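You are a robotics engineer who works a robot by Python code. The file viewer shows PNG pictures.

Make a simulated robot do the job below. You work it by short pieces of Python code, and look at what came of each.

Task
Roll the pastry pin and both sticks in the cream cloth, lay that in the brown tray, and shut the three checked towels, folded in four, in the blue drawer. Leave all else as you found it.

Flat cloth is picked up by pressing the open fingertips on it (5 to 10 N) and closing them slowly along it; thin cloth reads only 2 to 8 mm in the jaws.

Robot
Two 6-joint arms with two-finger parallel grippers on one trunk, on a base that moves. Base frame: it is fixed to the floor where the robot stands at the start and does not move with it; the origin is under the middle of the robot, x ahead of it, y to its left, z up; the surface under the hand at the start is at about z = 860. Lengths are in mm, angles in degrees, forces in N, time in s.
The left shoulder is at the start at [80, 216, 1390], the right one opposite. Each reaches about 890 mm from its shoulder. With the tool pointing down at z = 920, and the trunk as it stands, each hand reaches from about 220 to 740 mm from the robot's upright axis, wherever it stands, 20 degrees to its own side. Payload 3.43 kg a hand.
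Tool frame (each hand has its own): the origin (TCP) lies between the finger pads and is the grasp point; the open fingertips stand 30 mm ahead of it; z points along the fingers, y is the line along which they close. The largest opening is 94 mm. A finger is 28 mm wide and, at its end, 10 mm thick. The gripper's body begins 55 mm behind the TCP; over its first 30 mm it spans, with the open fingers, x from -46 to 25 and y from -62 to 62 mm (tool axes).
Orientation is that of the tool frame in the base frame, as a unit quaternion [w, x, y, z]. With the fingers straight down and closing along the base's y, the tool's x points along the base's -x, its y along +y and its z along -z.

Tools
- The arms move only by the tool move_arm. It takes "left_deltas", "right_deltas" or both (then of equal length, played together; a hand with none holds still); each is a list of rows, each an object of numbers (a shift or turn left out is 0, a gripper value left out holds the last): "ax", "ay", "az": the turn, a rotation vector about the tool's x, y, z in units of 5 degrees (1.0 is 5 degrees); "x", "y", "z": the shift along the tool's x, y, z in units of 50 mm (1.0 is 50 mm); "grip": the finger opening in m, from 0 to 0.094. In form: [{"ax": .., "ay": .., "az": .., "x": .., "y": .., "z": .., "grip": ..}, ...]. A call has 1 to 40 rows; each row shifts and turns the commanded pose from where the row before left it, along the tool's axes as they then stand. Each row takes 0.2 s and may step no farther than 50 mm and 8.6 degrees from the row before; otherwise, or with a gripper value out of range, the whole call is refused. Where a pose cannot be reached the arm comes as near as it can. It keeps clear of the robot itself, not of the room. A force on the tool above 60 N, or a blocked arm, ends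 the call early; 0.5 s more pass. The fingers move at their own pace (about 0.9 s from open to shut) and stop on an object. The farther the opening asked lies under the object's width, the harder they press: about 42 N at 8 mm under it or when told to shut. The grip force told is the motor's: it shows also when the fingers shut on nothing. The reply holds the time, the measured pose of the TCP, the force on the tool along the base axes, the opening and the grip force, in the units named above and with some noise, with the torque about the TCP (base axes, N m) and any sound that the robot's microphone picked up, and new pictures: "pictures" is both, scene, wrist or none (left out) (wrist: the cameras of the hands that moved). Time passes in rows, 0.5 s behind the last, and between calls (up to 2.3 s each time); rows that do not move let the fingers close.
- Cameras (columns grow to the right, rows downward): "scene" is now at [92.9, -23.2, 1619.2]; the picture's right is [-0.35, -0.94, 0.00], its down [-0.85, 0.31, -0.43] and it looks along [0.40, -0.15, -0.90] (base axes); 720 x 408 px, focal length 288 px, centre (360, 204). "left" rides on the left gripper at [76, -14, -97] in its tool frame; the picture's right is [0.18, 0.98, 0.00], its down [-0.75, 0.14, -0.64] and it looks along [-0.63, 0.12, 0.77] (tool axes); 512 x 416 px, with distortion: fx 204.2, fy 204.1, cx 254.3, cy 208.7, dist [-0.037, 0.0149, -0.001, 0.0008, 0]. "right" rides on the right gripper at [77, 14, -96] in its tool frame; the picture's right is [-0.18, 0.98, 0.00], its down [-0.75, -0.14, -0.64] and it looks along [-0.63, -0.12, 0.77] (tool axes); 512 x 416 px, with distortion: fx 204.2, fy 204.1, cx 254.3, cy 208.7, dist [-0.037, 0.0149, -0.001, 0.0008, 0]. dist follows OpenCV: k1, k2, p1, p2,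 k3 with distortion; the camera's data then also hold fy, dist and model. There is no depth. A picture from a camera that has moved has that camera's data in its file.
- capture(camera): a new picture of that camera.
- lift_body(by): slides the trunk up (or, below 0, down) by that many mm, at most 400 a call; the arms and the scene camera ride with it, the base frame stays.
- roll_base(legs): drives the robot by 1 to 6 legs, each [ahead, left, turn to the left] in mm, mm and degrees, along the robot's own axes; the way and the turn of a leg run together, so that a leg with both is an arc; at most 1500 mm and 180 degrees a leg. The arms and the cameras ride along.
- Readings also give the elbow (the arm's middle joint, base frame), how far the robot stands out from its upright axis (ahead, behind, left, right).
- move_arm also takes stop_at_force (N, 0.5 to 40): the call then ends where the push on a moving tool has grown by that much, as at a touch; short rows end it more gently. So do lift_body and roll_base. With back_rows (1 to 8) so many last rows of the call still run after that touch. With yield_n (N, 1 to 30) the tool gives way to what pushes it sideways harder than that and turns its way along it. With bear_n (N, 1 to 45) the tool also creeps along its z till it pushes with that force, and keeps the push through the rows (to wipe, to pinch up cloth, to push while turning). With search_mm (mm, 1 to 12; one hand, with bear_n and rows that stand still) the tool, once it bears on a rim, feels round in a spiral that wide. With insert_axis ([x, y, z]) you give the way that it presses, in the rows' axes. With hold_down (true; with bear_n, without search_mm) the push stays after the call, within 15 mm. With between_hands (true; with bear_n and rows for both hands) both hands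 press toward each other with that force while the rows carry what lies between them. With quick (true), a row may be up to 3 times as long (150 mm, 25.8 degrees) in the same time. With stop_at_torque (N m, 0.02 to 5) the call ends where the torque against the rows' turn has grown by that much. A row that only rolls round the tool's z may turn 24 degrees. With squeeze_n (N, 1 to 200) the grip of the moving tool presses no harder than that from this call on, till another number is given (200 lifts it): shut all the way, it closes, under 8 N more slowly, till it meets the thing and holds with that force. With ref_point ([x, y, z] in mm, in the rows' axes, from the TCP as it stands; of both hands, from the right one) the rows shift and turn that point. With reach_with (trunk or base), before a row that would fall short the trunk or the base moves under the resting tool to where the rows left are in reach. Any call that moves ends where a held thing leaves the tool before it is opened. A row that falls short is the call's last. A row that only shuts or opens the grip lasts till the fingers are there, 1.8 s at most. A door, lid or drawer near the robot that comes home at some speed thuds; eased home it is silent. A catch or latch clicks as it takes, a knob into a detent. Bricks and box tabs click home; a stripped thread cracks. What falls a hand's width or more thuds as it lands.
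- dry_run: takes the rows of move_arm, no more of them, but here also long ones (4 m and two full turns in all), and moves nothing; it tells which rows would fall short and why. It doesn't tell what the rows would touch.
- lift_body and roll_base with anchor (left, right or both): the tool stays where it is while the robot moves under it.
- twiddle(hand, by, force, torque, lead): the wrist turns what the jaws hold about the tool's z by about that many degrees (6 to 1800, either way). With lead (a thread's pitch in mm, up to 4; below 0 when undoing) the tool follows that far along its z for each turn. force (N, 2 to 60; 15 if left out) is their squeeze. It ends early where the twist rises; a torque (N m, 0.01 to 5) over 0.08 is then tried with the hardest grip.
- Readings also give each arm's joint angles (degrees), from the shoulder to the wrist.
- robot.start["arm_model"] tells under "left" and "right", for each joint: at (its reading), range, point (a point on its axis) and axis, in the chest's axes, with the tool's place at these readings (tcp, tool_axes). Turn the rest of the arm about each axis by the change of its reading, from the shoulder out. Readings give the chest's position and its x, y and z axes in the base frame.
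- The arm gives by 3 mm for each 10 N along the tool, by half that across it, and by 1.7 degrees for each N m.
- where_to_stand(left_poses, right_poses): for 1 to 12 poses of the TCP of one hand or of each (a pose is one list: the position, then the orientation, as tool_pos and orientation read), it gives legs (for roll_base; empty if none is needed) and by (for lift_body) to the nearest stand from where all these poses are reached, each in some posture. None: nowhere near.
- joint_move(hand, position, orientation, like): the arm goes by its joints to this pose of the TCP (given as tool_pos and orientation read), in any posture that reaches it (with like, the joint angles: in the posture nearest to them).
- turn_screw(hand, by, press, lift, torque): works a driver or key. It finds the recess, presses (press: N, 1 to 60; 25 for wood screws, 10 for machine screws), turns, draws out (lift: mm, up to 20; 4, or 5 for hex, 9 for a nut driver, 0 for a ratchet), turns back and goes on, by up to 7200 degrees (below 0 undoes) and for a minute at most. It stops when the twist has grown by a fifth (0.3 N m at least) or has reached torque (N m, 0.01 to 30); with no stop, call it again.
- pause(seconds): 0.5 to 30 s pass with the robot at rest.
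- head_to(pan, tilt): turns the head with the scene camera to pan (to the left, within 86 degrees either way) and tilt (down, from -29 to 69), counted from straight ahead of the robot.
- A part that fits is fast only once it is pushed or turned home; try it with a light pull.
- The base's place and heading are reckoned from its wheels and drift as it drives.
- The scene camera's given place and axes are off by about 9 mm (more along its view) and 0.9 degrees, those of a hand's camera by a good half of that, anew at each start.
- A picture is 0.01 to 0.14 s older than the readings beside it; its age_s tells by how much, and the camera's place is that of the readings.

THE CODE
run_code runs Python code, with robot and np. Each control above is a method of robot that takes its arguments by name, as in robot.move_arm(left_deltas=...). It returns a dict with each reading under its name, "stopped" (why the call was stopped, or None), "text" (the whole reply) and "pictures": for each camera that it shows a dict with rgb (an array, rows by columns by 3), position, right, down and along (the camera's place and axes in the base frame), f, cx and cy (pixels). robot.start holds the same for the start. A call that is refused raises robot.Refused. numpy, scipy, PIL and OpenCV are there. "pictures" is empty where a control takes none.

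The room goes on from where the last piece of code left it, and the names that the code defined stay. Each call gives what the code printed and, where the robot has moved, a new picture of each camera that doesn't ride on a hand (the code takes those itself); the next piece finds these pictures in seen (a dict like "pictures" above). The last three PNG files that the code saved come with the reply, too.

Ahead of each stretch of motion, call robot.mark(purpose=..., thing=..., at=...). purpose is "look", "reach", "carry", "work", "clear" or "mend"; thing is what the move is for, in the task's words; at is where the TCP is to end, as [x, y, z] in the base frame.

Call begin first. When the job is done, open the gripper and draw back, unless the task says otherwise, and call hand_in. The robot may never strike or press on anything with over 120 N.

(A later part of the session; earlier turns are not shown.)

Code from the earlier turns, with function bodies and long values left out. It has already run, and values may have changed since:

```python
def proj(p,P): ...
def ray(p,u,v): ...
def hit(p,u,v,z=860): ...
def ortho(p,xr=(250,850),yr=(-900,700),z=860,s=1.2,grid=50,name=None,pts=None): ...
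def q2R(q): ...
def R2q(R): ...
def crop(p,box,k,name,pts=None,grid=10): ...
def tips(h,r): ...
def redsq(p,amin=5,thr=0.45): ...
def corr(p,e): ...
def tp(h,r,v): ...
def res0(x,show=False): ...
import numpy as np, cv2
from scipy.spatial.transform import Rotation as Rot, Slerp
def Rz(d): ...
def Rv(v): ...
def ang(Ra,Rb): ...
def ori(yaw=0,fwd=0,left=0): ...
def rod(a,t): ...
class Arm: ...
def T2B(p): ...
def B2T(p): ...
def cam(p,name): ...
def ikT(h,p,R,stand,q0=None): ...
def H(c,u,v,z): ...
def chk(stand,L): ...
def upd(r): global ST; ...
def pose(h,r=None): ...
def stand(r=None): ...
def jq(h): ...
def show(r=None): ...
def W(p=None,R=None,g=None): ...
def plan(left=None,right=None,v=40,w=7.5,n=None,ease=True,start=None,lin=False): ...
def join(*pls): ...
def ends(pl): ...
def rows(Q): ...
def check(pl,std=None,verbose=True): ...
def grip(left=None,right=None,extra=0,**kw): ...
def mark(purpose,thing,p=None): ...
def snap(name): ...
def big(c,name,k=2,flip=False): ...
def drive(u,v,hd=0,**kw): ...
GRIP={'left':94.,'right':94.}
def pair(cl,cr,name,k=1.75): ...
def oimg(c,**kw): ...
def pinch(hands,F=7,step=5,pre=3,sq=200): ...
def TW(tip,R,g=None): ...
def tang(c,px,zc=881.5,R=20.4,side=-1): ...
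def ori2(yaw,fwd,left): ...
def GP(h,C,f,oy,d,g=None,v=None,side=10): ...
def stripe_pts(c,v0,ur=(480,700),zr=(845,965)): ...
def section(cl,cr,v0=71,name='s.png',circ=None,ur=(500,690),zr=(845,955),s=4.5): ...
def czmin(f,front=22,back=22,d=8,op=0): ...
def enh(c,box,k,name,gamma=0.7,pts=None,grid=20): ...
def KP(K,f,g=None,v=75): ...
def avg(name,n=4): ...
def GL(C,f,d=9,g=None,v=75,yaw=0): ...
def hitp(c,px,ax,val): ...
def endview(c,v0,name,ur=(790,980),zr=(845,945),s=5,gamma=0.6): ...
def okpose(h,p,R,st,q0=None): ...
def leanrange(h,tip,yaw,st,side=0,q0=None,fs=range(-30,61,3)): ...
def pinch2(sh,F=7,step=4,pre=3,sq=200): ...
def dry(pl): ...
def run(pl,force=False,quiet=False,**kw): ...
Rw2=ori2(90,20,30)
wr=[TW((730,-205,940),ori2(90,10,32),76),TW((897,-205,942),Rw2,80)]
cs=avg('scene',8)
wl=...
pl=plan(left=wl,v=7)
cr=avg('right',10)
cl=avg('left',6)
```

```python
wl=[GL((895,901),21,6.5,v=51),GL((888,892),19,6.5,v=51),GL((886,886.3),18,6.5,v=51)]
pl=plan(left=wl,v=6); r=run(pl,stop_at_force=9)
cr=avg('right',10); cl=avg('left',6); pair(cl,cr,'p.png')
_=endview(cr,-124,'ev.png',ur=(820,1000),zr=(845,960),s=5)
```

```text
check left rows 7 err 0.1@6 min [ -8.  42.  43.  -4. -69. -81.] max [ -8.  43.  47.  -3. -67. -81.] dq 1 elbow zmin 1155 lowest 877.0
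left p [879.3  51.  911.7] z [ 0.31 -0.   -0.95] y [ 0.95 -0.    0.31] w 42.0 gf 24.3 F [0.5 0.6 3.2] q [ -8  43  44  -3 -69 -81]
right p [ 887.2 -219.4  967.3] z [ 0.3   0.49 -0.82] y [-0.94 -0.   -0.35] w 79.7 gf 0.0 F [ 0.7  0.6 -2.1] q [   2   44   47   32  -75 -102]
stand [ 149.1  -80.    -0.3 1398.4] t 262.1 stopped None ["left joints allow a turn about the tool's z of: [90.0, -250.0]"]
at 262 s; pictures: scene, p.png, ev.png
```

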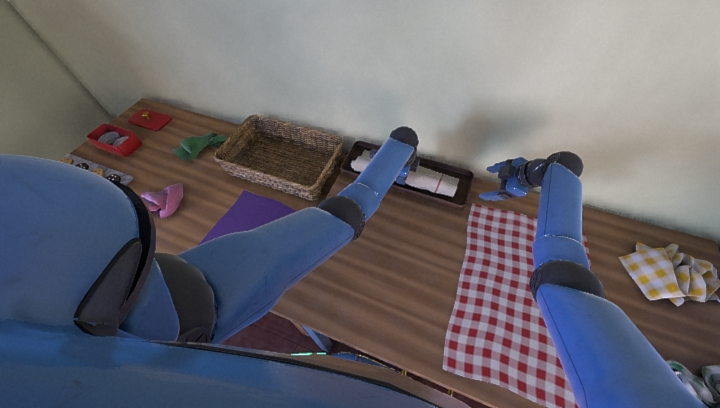

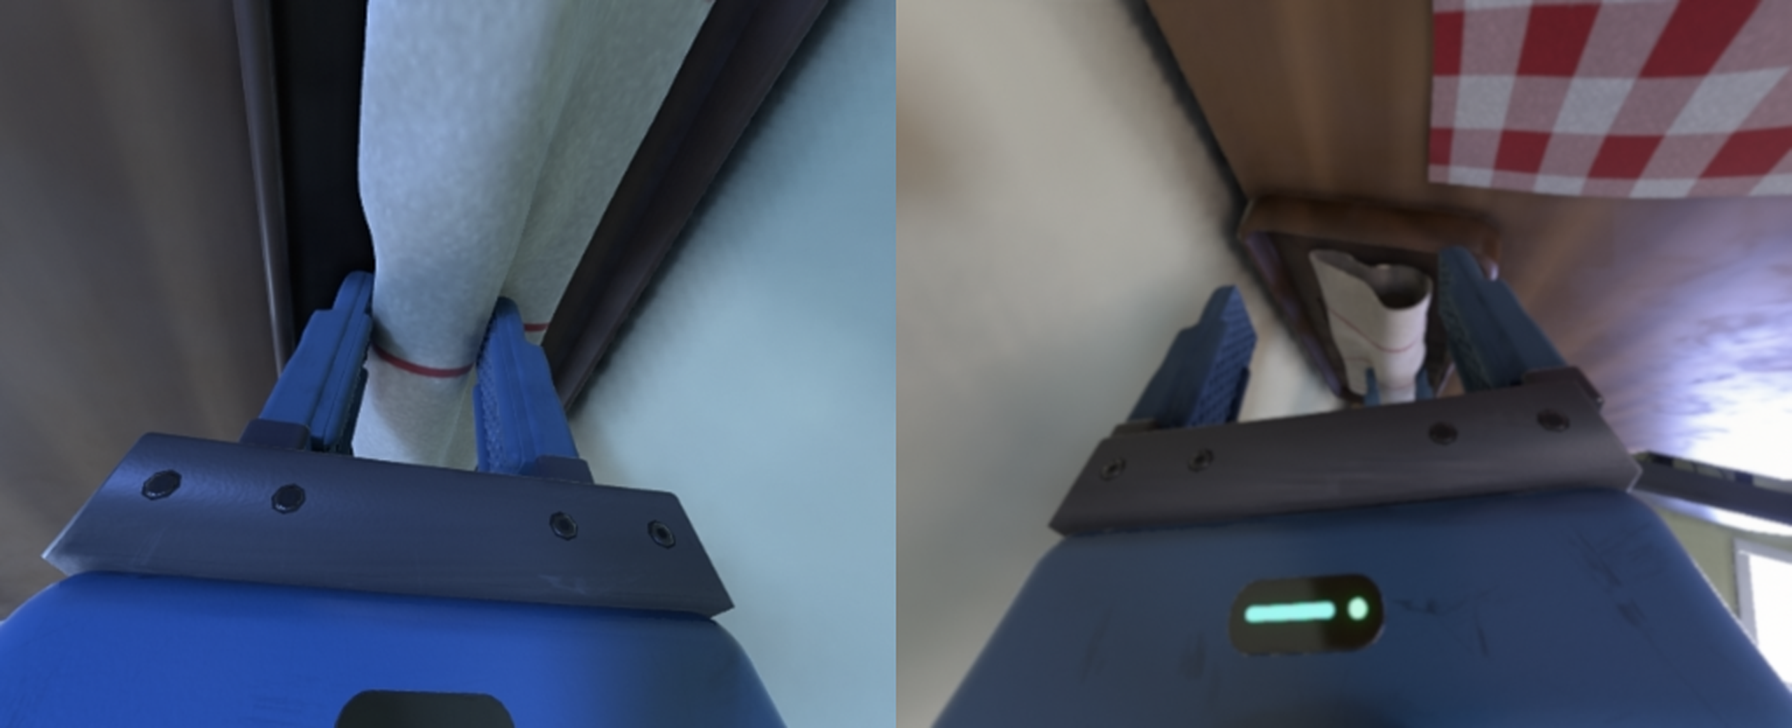

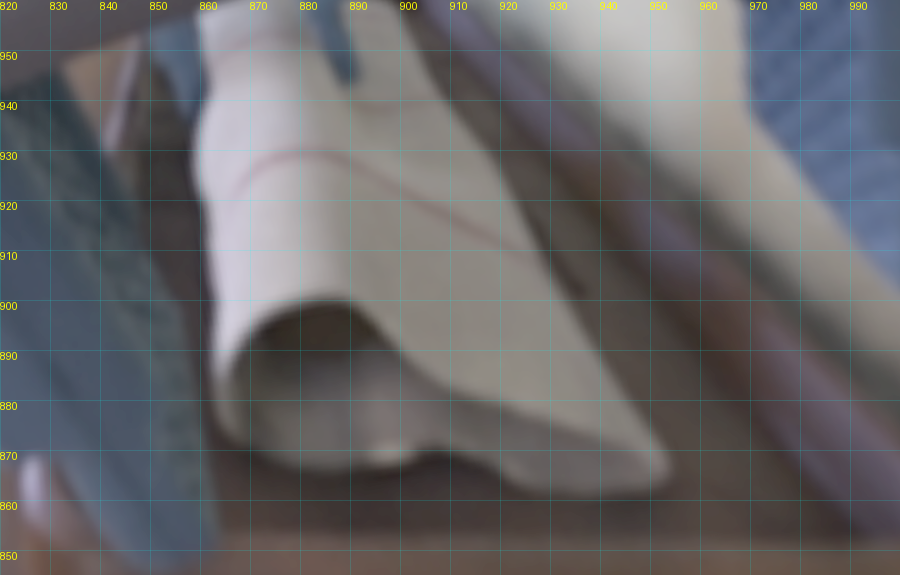

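```python
mark('clear','cream cloth roll',np.array([850,51,985]))
r=grip(left=53,extra=2)
cr=avg('right',10)
_=endview(cr,-124,'ev0.png',ur=(820,1000),zr=(845,960),s=5)
p,R=pose('left')[:2]
pl=plan(left=[W(p-R[:,2]*15+np.array([1,0,0]),R,55),W(p-R[:,2]*45+np.array([2,0,8]),R,55)],v=10); r=run(pl)
cr=avg('right',10); cl=avg('left',6); pair(cl,cr,'p.png')
_=endview(cr,-124,'ev.png',ur=(820,1000),zr=(845,960),s=5)
```

```text
left p [879.5  50.6 912.2] z [ 0.31 -0.   -0.95] y [ 0.95 -0.    0.31] w 53.0 gf 0.0 F [-0.5 -0.3  0. ] q [ -8  43  44  -2 -69 -81]
right p [ 887.4 -219.5  967. ] z [ 0.3   0.49 -0.82] y [-0.94 -0.   -0.34] w 79.7 gf 0.0 F [ 1.   0.6 -1.8] q [   2   44   47   32  -75 -102]
stand [ 149.6  -80.1   -0.3 1398.2] t 264.1 stopped None ["left joints allow a turn about the tool's z of: [90.0, -250.0]"]
 check left rows 7 err 0.2@4 min [ -8.  40.  44.  -3. -81. -82.] max [ -8.  43.  60.  -3. -69. -81.] dq 3 elbow zmin 1143 lowest 872.3
left p [866.   51.1 960.2] z [ 0.31 -0.   -0.95] y [ 0.95 -0.    0.31] w 53.0 gf 0.0 F [ 0.2  0.1 -0.7] q [ -8  39  60  -2 -81 -82]
right p [ 887.4 -219.5  967. ] z [ 0.3   0.49 -0.82] y [-0.94 -0.   -0.34] w 79.7 gf 0.0 F [ 0.9  0.6 -1.9] q [   2   44   47   32  -75 -102]
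stand [ 149.6  -80.1   -0.3 1398.2] t 266.0 stopped None ["left joints allow a turn about the tool's z of: [90.0, -250.0]"]
at 266 s; pictures: scene, ev0.png, p.png, ev.png
```

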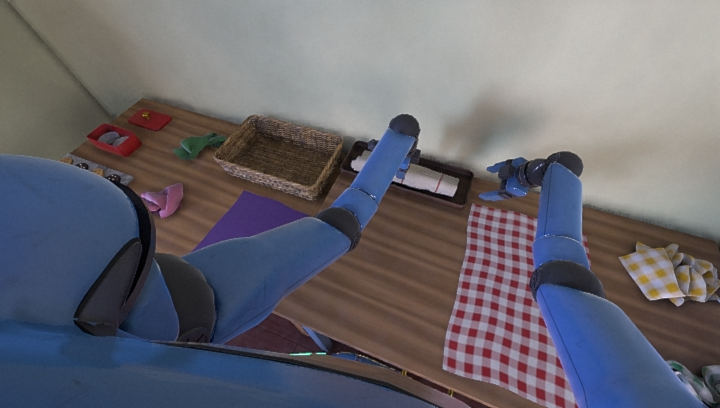

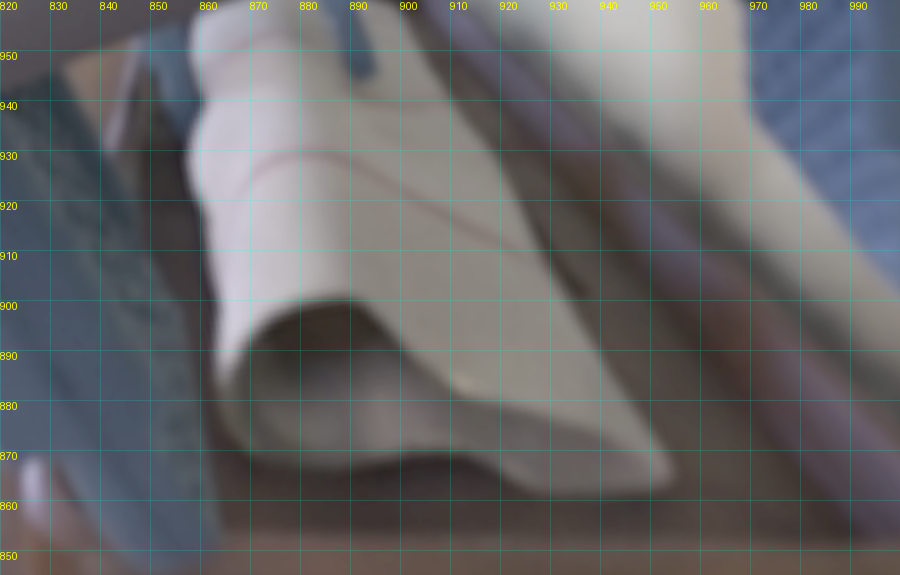

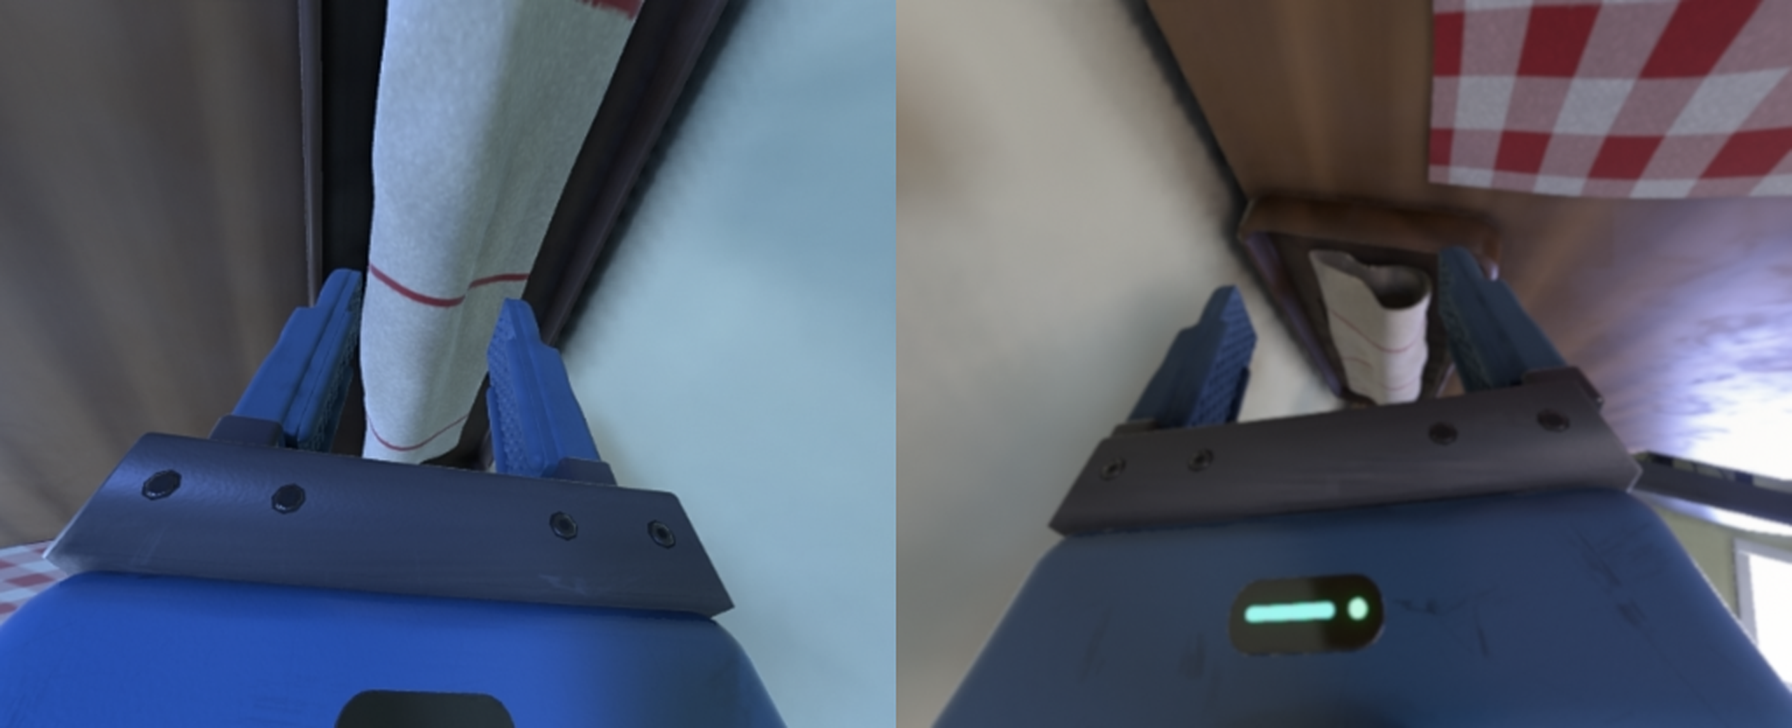

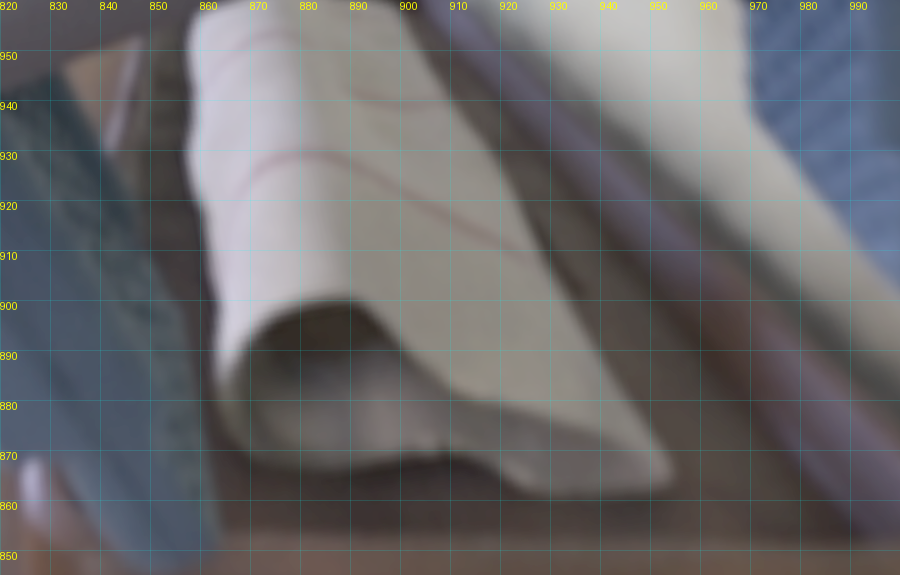

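```python
RLy=ori(0,8); RRy=ori(0,8)
print(RLy)
wl=[TW((858,62,985),ori(-45,14),42),TW((850,66,1000),ori(0,12),36)]
wr=[TW((870,-210,985),ori2(45,16,15),55),TW((855,-215,1000),ori(0,12),36)]
mark('reach','red checked towel',np.array([874,-215,892]))
pl=plan(left=wl,right=wr,v=30,w=8); r=run(pl)
r=drive(149,-360,0)
upd(robot.head_to(pan=-12,tilt=55)); show()
cs=avg('scene',8); big(cs,'s.png')
_=ortho(cs,(320,1000),(-900,-100),z=862,s=1.6,grid=50,name='o.png')
```

```text
[[-0.99026807  0.          0.1391731 ]
 [ 0.          1.          0.        ]
 [-0.1391731   0.         -0.99026807]]
 check left rows 14 err 0.2@4 min [ -8.  39.  60.  -2. -99. -82.] max [ -7.  41.  70.  -1. -81.   7.] dq 7 elbow zmin 1142 lowest 920.0
 check right rows 14 err 0.2@14 min [  -8.   41.   46.   -2.  -98. -102.] max [  2.  45.  68.  31. -75.   8.] dq 10 elbow zmin 1148 lowest 919.3
left p [ 844.1   66.4 1029.1] z [ 0.21 -0.   -0.98] y [-0.  1. -0.] w 35.0 gf 0.1 F [ 0.3  0.3 -2. ] q [ -6  41  71  -2 -99   7]
right p [ 849.2 -215.1 1030. ] z [ 0.21  0.   -0.98] y [0. 1. 0.] w 37.2 gf 0.2 F [ 1.6 -0.2 -2.3] q [ -8  43  67  -1 -98   8]
stand [ 149.5  -80.1   -0.4 1398.2] t 269.4 stopped None ["left joints allow a turn about the tool's z of: [170.0, -160.0]", "right joints allow a turn about the tool's z of: [160.0, -180.0]"]
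left p [ 843.2 -208.2 1028.3] z [ 0.21 -0.   -0.98] y [-0.01  1.   -0.  ] w 35.0 gf 0.1 F [ 0.6 -1.9 -1.4] q [ -6  41  71  -2 -99   7]
right p [ 849.1 -489.9 1029.7] z [ 0.21  0.   -0.98] y [-0.  1.  0.] w 37.2 gf 0.0 F [ 1.   0.8 -2.6] q [ -8  43  67  -1 -98   8]
stand [ 149.4 -356.3   -0.2 1398.2] t 271.6 stopped None []
left p [ 843.  -210.7 1029. ] z [ 0.21  0.   -0.98] y [-0.01  1.   -0.  ] w 35.0 gf 0.2 F [-0.1 -1.4 -2.3] q [ -6  41  71  -2 -99   7]
right p [ 848.8 -492.4 1029.6] z [ 0.21  0.   -0.98] y [-0.  1.  0.] w 37.2 gf 0.1 F [ 0.6  2.2 -1.2] q [ -8  43  67  -1 -98   8]
stand [ 149.  -359.5   -0.2 1398.2] t 273.0 stopped None []
at 273 s; pictures: scene, s.png, o.png
```

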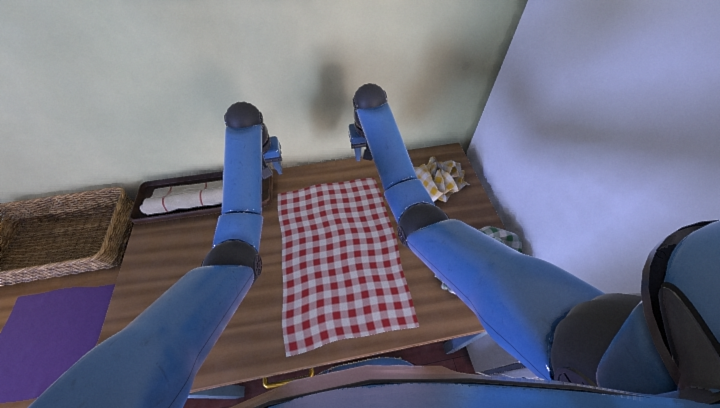

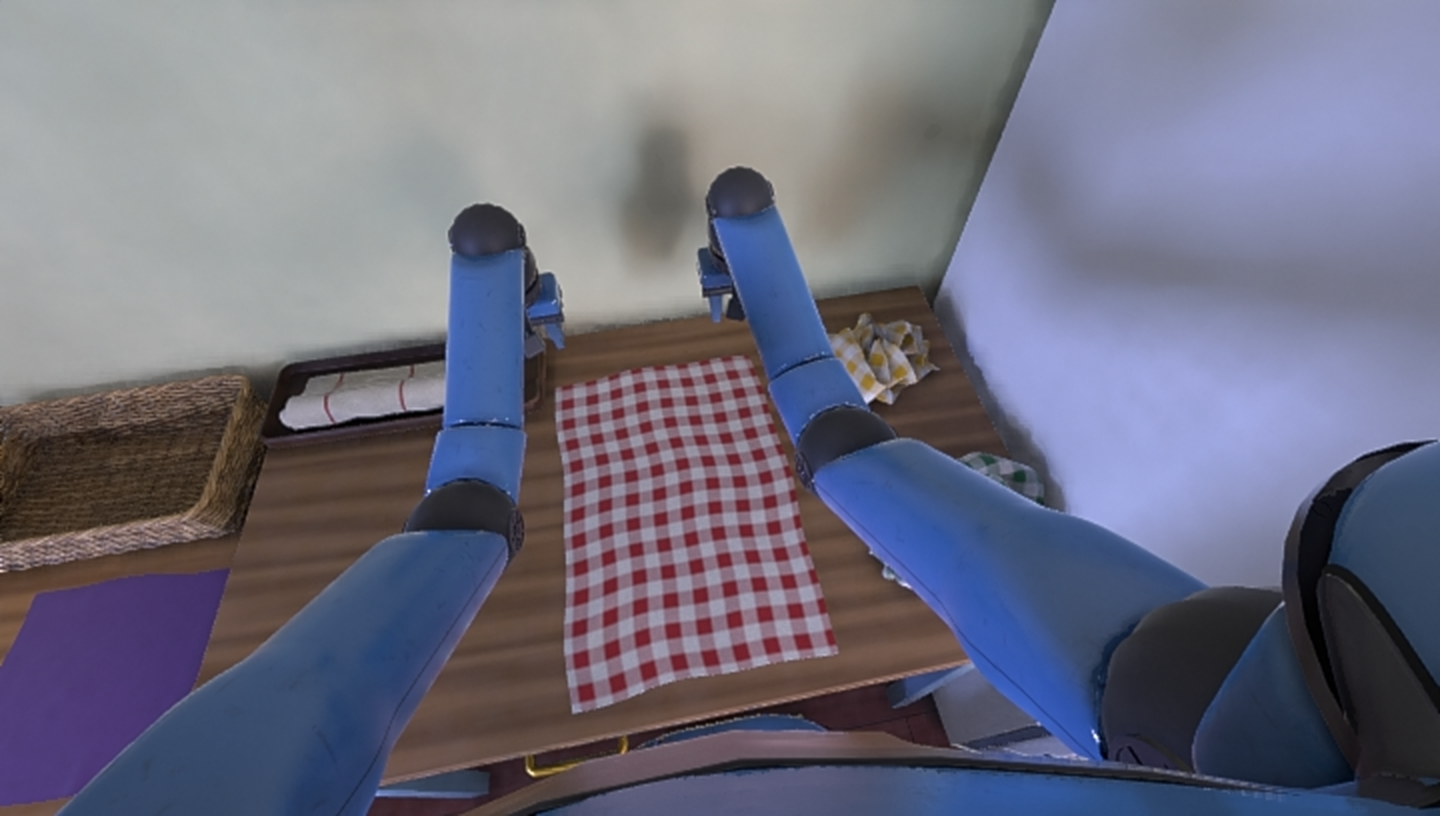

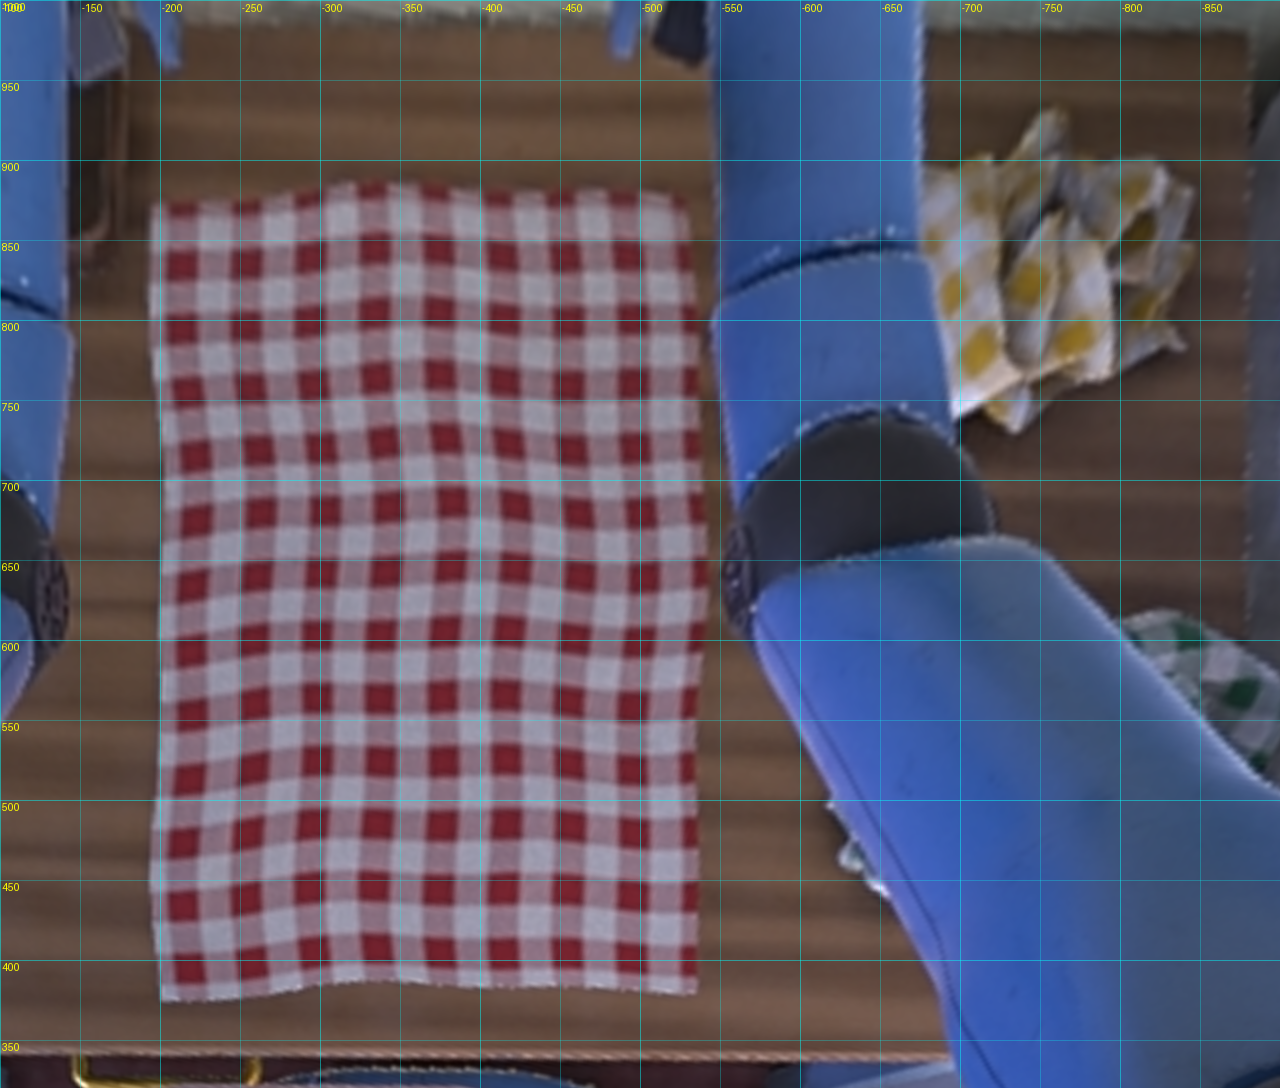

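```python
upd(robot.lift_body(by=-105)); show()
cr=avg('right',6); cl=avg('left',6); pair(cl,cr,'p.png')
_=ortho(cl,(820,910),(-280,-150),z=861.5,s=7,grid=10,name='o1.png')
_=ortho(cr,(820,910),(-570,-440),z=861.5,s=7,grid=10,name='o2.png')
```

```text
left p [ 842.4 -210.6  925.1] z [ 0.21  0.   -0.98] y [-0.01  1.   -0.  ] w 35.0 gf 0.0 F [ 0.7 -0.2  0. ] q [ -6  41  71  -2 -99   7]
right p [ 848.5 -492.6  925.9] z [ 0.21  0.01 -0.98] y [-0.    1.    0.01] w 37.2 gf 0.1 F [ 1.3  0.7 -2.7] q [ -8  43  68  -1 -98   8]
stand [ 148.5 -359.8   -0.2 1293.3] t 274.9 stopped None []
at 275 s; pictures: scene, p.png, o1.png, o2.png
```

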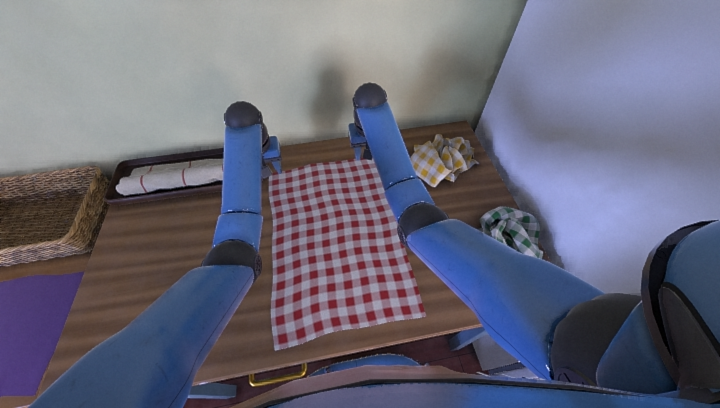

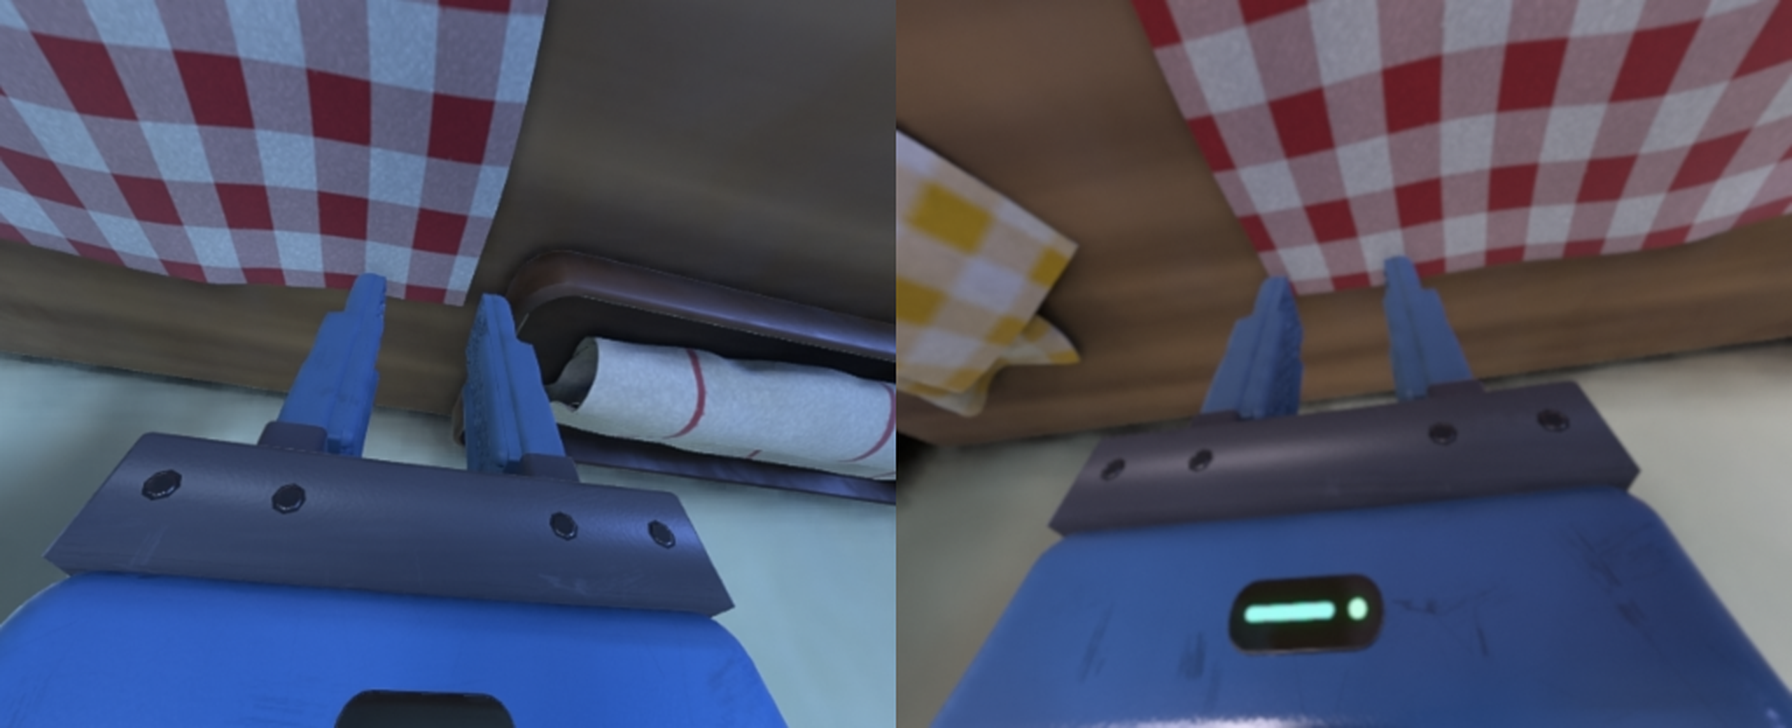

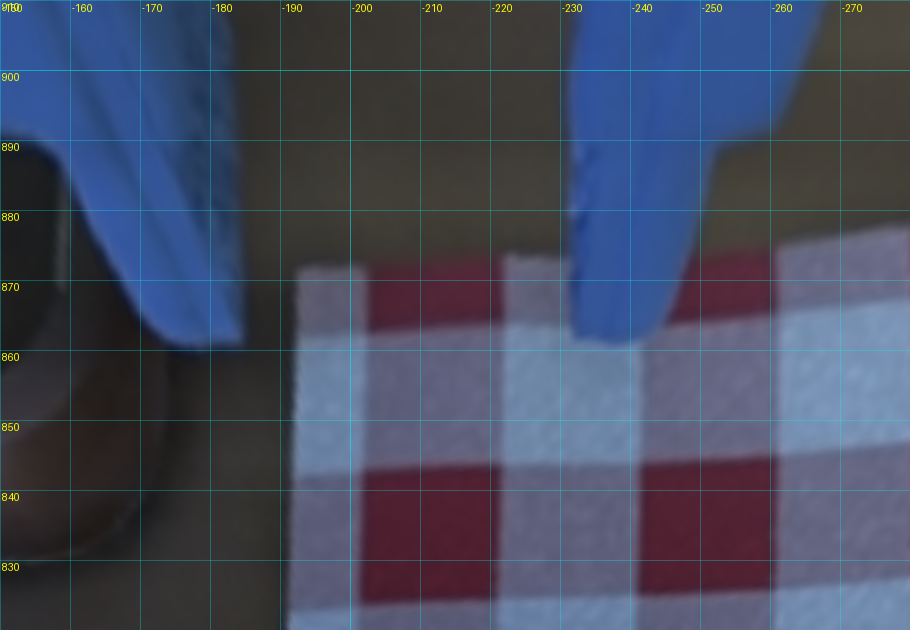

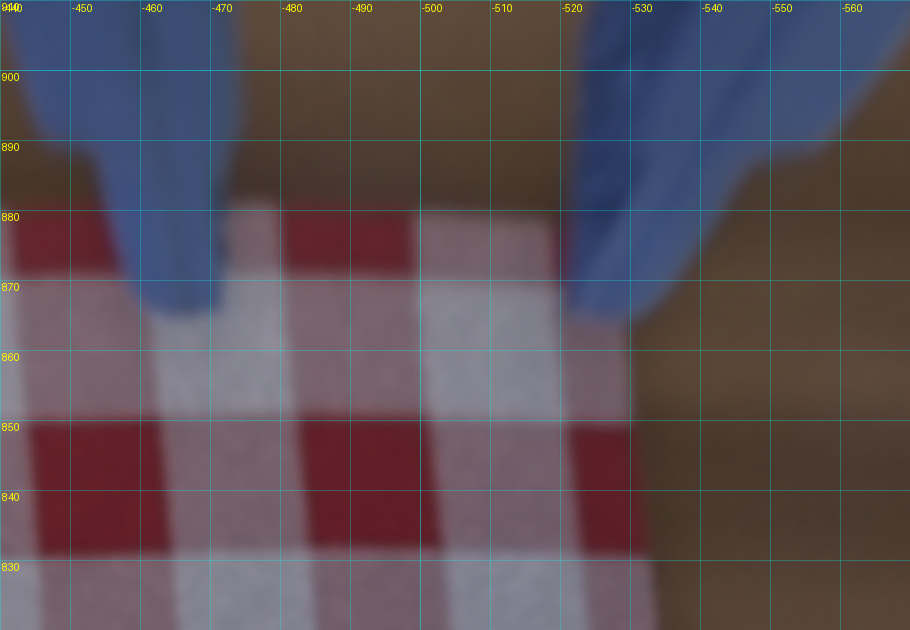

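```python
Rp=ori(0,2)
wl=[TW((866,-216,872),ori(0,4),32),TW((868,-216,862.8),Rp,32)]
wr=[TW((872,-504,872),ori(0,4),32),TW((875,-504,862.8),Rp,32)]
pl=plan(left=wl,right=wr,v=12); r=run(pl)
mark('work','red checked towel',np.array([868,-231,891]))
r=pinch2({'left':(0,-15,0),'right':(0,15,0)})
cr=avg('right',4); cl=avg('left',4); pair(cl,cr,'p.png')
```

```text
check left rows 6 err 0.0@5 min [ -7.  41.  40.  -1. -99.   6.] max [ -6.  54.  71.  -0. -92.   7.] dq 7 elbow zmin 1043 lowest 862.3
 check right rows 6 err 0.1@5 min [ -8.  43.  34.  -1. -98.   6.] max [ -7.  57.  67.  -0. -89.   8.] dq 7 elbow zmin 1052 lowest 862.3
left p [ 867.4 -215.8  892.1] z [ 0.04 -0.   -1.  ] y [ 0.  1. -0.] w 32.2 gf 0.1 F [-0.3 -0.7  1.3] q [ -6  54  40   0 -92   6]
right p [ 874.  -504.1  892.1] z [ 0.03 -0.   -1.  ] y [-0.  1. -0.] w 31.2 gf 0.1 F [ 0.5 -0.9  0.8] q [ -6  57  34   0 -89   6]
stand [ 148.7 -359.8   -0.2 1293.3] t 276.7 stopped None ["left joints allow a turn about the tool's z of: [170.0, -160.0]", "right joints allow a turn about the tool's z of: [160.0, -170.0]"]
left p [ 866.5 -230.8  891.8] z [ 0.04 -0.   -1.  ] y [ 0.  1. -0.] w 1.9 gf 41.4 F [0.3 2.7 5.1] q [ -8  55  38   0 -91   8]
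right p [ 873.8 -489.3  891.8] z [ 0.04 -0.   -1.  ] y [ 0.  1. -0.] w 1.4 gf 41.7 F [-0.1 -1.3  7.7] q [ -8  59  30   0 -87   8]
stand [ 146.7 -359.9   -0.2 1293.4] t 279.2 stopped None ["left joints allow a turn about the tool's z of: [180.0, -160.0]", "right joints allow a turn about the tool's z of: [160.0, -180.0]"]
at 279 s; pictures: scene, p.png
```

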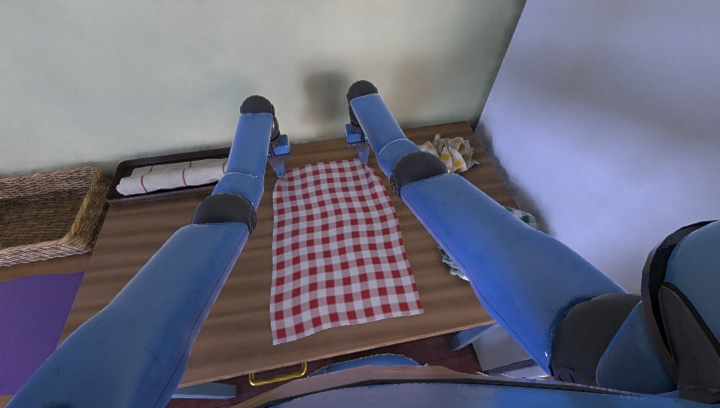

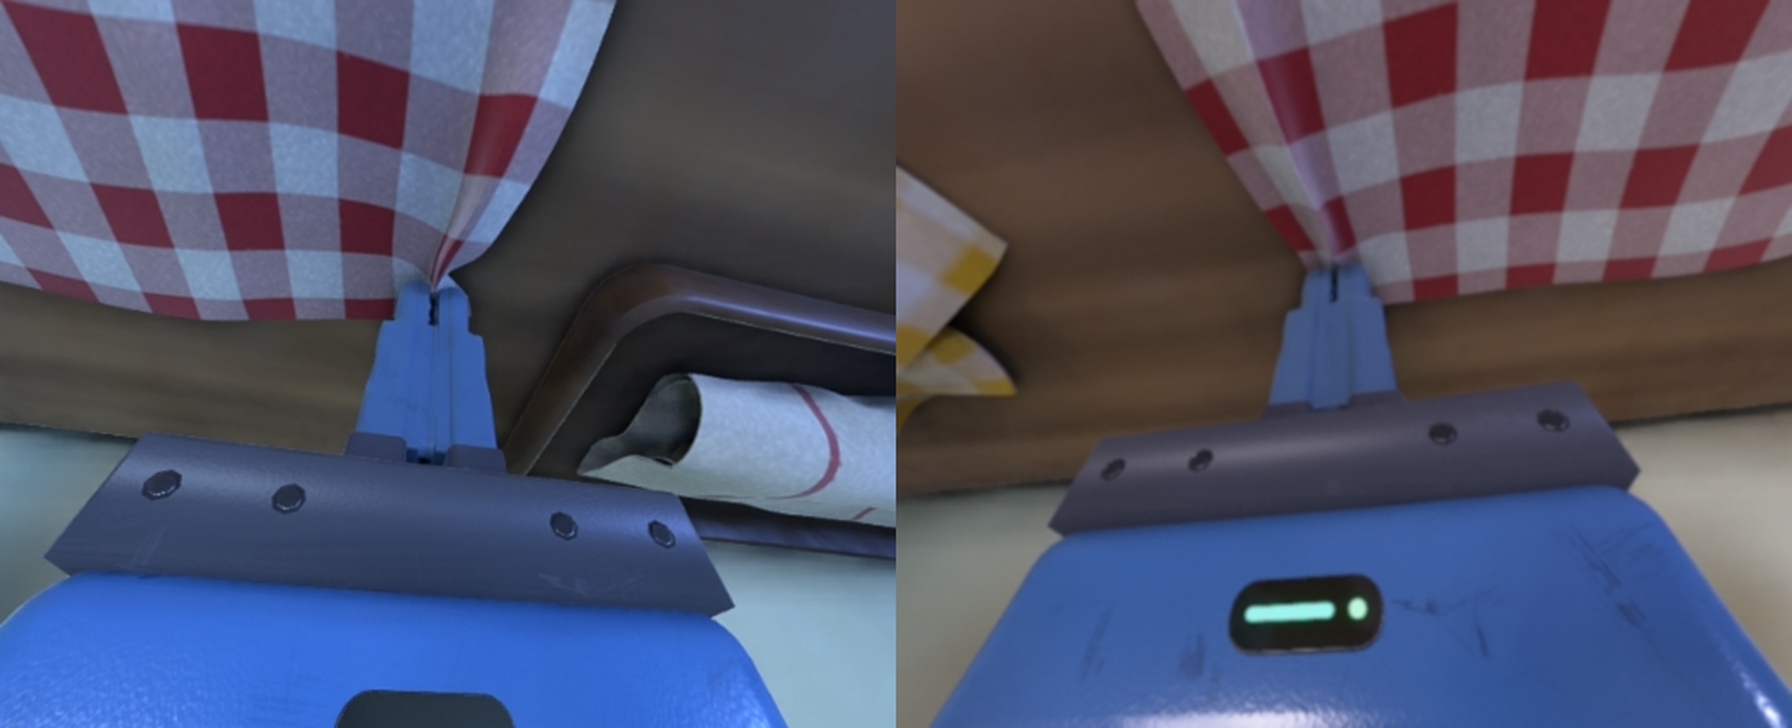

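```python
def dryat(st2,left=None,right=None):
    """dry-run waypoints as if the robot stood at st2=(u,v,heading,trunk)"""
    st=stand(); Rz=Rot.from_euler('z',st[2]-st2[2],degrees=True).as_matrix()
    def tr(w): 
        p=Rz@(np.array(w[0])-np.array([st2[0],st2[1],st2[3]]))+np.array([st[0],st[1],st[3]])
        return (p,Rz@w[1],None)
    a={}
    for h,ws in (('left',left),('right',right)):
        if ws: a[h+'_deltas']=rows([(*pose(h)[:2],GRIP[h])]+[(*tr(w)[:2],GRIP[h]) for w in ws])
    d=robot.dry_run(**a); return d['text'][:420]
for st2 in [(-50,-360,0,1363),(-50,-360,0,1400),(-20,-360,0,1400),(-90,-360,0,1363)]:
    for f in (35,45,55):
        L=[TW((600,-238,1010),ori(0,30)),TW((404,-240,878),ori(0,f))]; Rr=[TW((600,-495,1010),ori(0,30)),TW((408,-496,878),ori(0,f))]
        print(st2,f,dryat(st2,L,Rr))
```

```text
(-50, -360, 0, 1363) 35 every row is in reach
(-50, -360, 0, 1363) 45 every row is in reach
(-50, -360, 0, 1363) 55 every row is in reach
(-50, -360, 0, 1400) 35 every row is in reach
(-50, -360, 0, 1400) 45 every row is in reach
(-50, -360, 0, 1400) 55 every row is in reach
(-20, -360, 0, 1400) 35 every row is in reach
(-20, -360, 0, 1400) 45 every row is in reach
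(-20, -360, 0, 1400) 55 every row is in reach
(-90, -360, 0, 1363) 35 every row is in reach
(-90, -360, 0, 1363) 45 every row is in reach
(-90, -360, 0, 1363) 55 every row is in reach
at 279 s; pictures: scene
```

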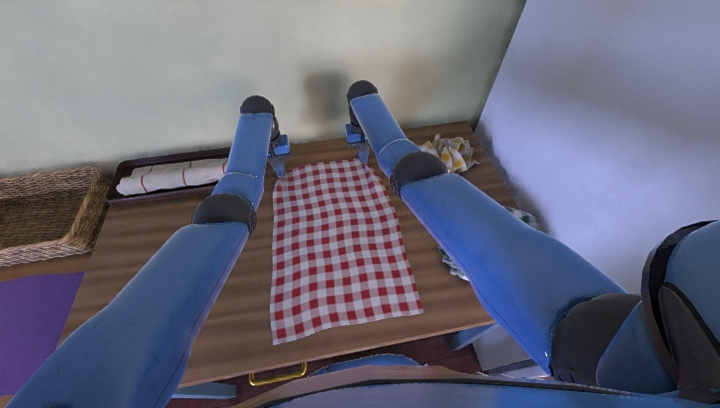

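```python
path=[((856,880),5),((790,918),15),((700,945),27)]
wl=[TW((u,-232-4*i/2,z),ori(0,f),0) for i,((u,z),f) in enumerate(path)]
wr=[TW((u+6,-489-4*i/2,z),ori(0,f),0) for i,((u,z),f) in enumerate(path)]
mark('work','red checked towel',np.array([383,-240,900]))
pl=plan(left=wl,right=wr,v=30); r=run(pl)
upd(robot.lift_body(by=72))
r=drive(-20,-360,0)
cs=avg('scene',8); big(cs,'s.png')
cr=avg('right',4); cl=avg('left',4); pair(cl,cr,'p.png')
_=ortho(cs,(320,800),(-650,-100),z=862,s=2,grid=25,name='o.png')
```

```text
check left rows 9 err 0.1@2 min [ -14.   15.   38.   -7. -110.    8.] max [ -8.  55. 121.  -0. -91.  10.] dq 13 elbow zmin 953 lowest 861.3
 check right rows 9 err 0.0@3 min [ -13.   16.   30.   -6. -109.    8.] max [ -8.  59. 120.  -0. -87.   9.] dq 15 elbow zmin 954 lowest 861.3
left p [ 687.2 -236.2  968.6] z [ 0.45  0.   -0.89] y [0. 1. 0.] w 1.9 gf 41.7 F [ 0.9 -0.4 -0.7] q [ -14   15  121   -7 -109   10]
right p [ 692.5 -492.4  967.5] z [ 0.45 -0.   -0.89] y [ 0.  1. -0.] w 1.2 gf 42.0 F [ 2.3  0.9 -3.3] q [ -13   15  120   -6 -108    9]
stand [ 148.8 -359.8   -0.2 1293.3] t 281.4 stopped None ["left joints allow a turn about the tool's z of: [180.0, -160.0]", "right joints allow a turn about the tool's z of: [160.0, -180.0]"]
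left p [ 520.4 -235.9 1038.5] z [ 0.45  0.   -0.9 ] y [0. 1. 0.] w 1.9 gf 42.3 F [-0.1 -1.2 -0.4] q [ -14   15  121   -7 -109   10]
right p [ 526.  -492.6 1037.7] z [ 0.45 -0.   -0.89] y [ 0.  1. -0.] w 1.2 gf 41.9 F [ 0.9  1.  -3.1] q [ -13   15  120   -6 -109    9]
stand [ -17.1 -359.6   -0.1 1365.4] t 284.5 stopped None []
at 285 s; pictures: scene, s.png, p.png, o.png
```

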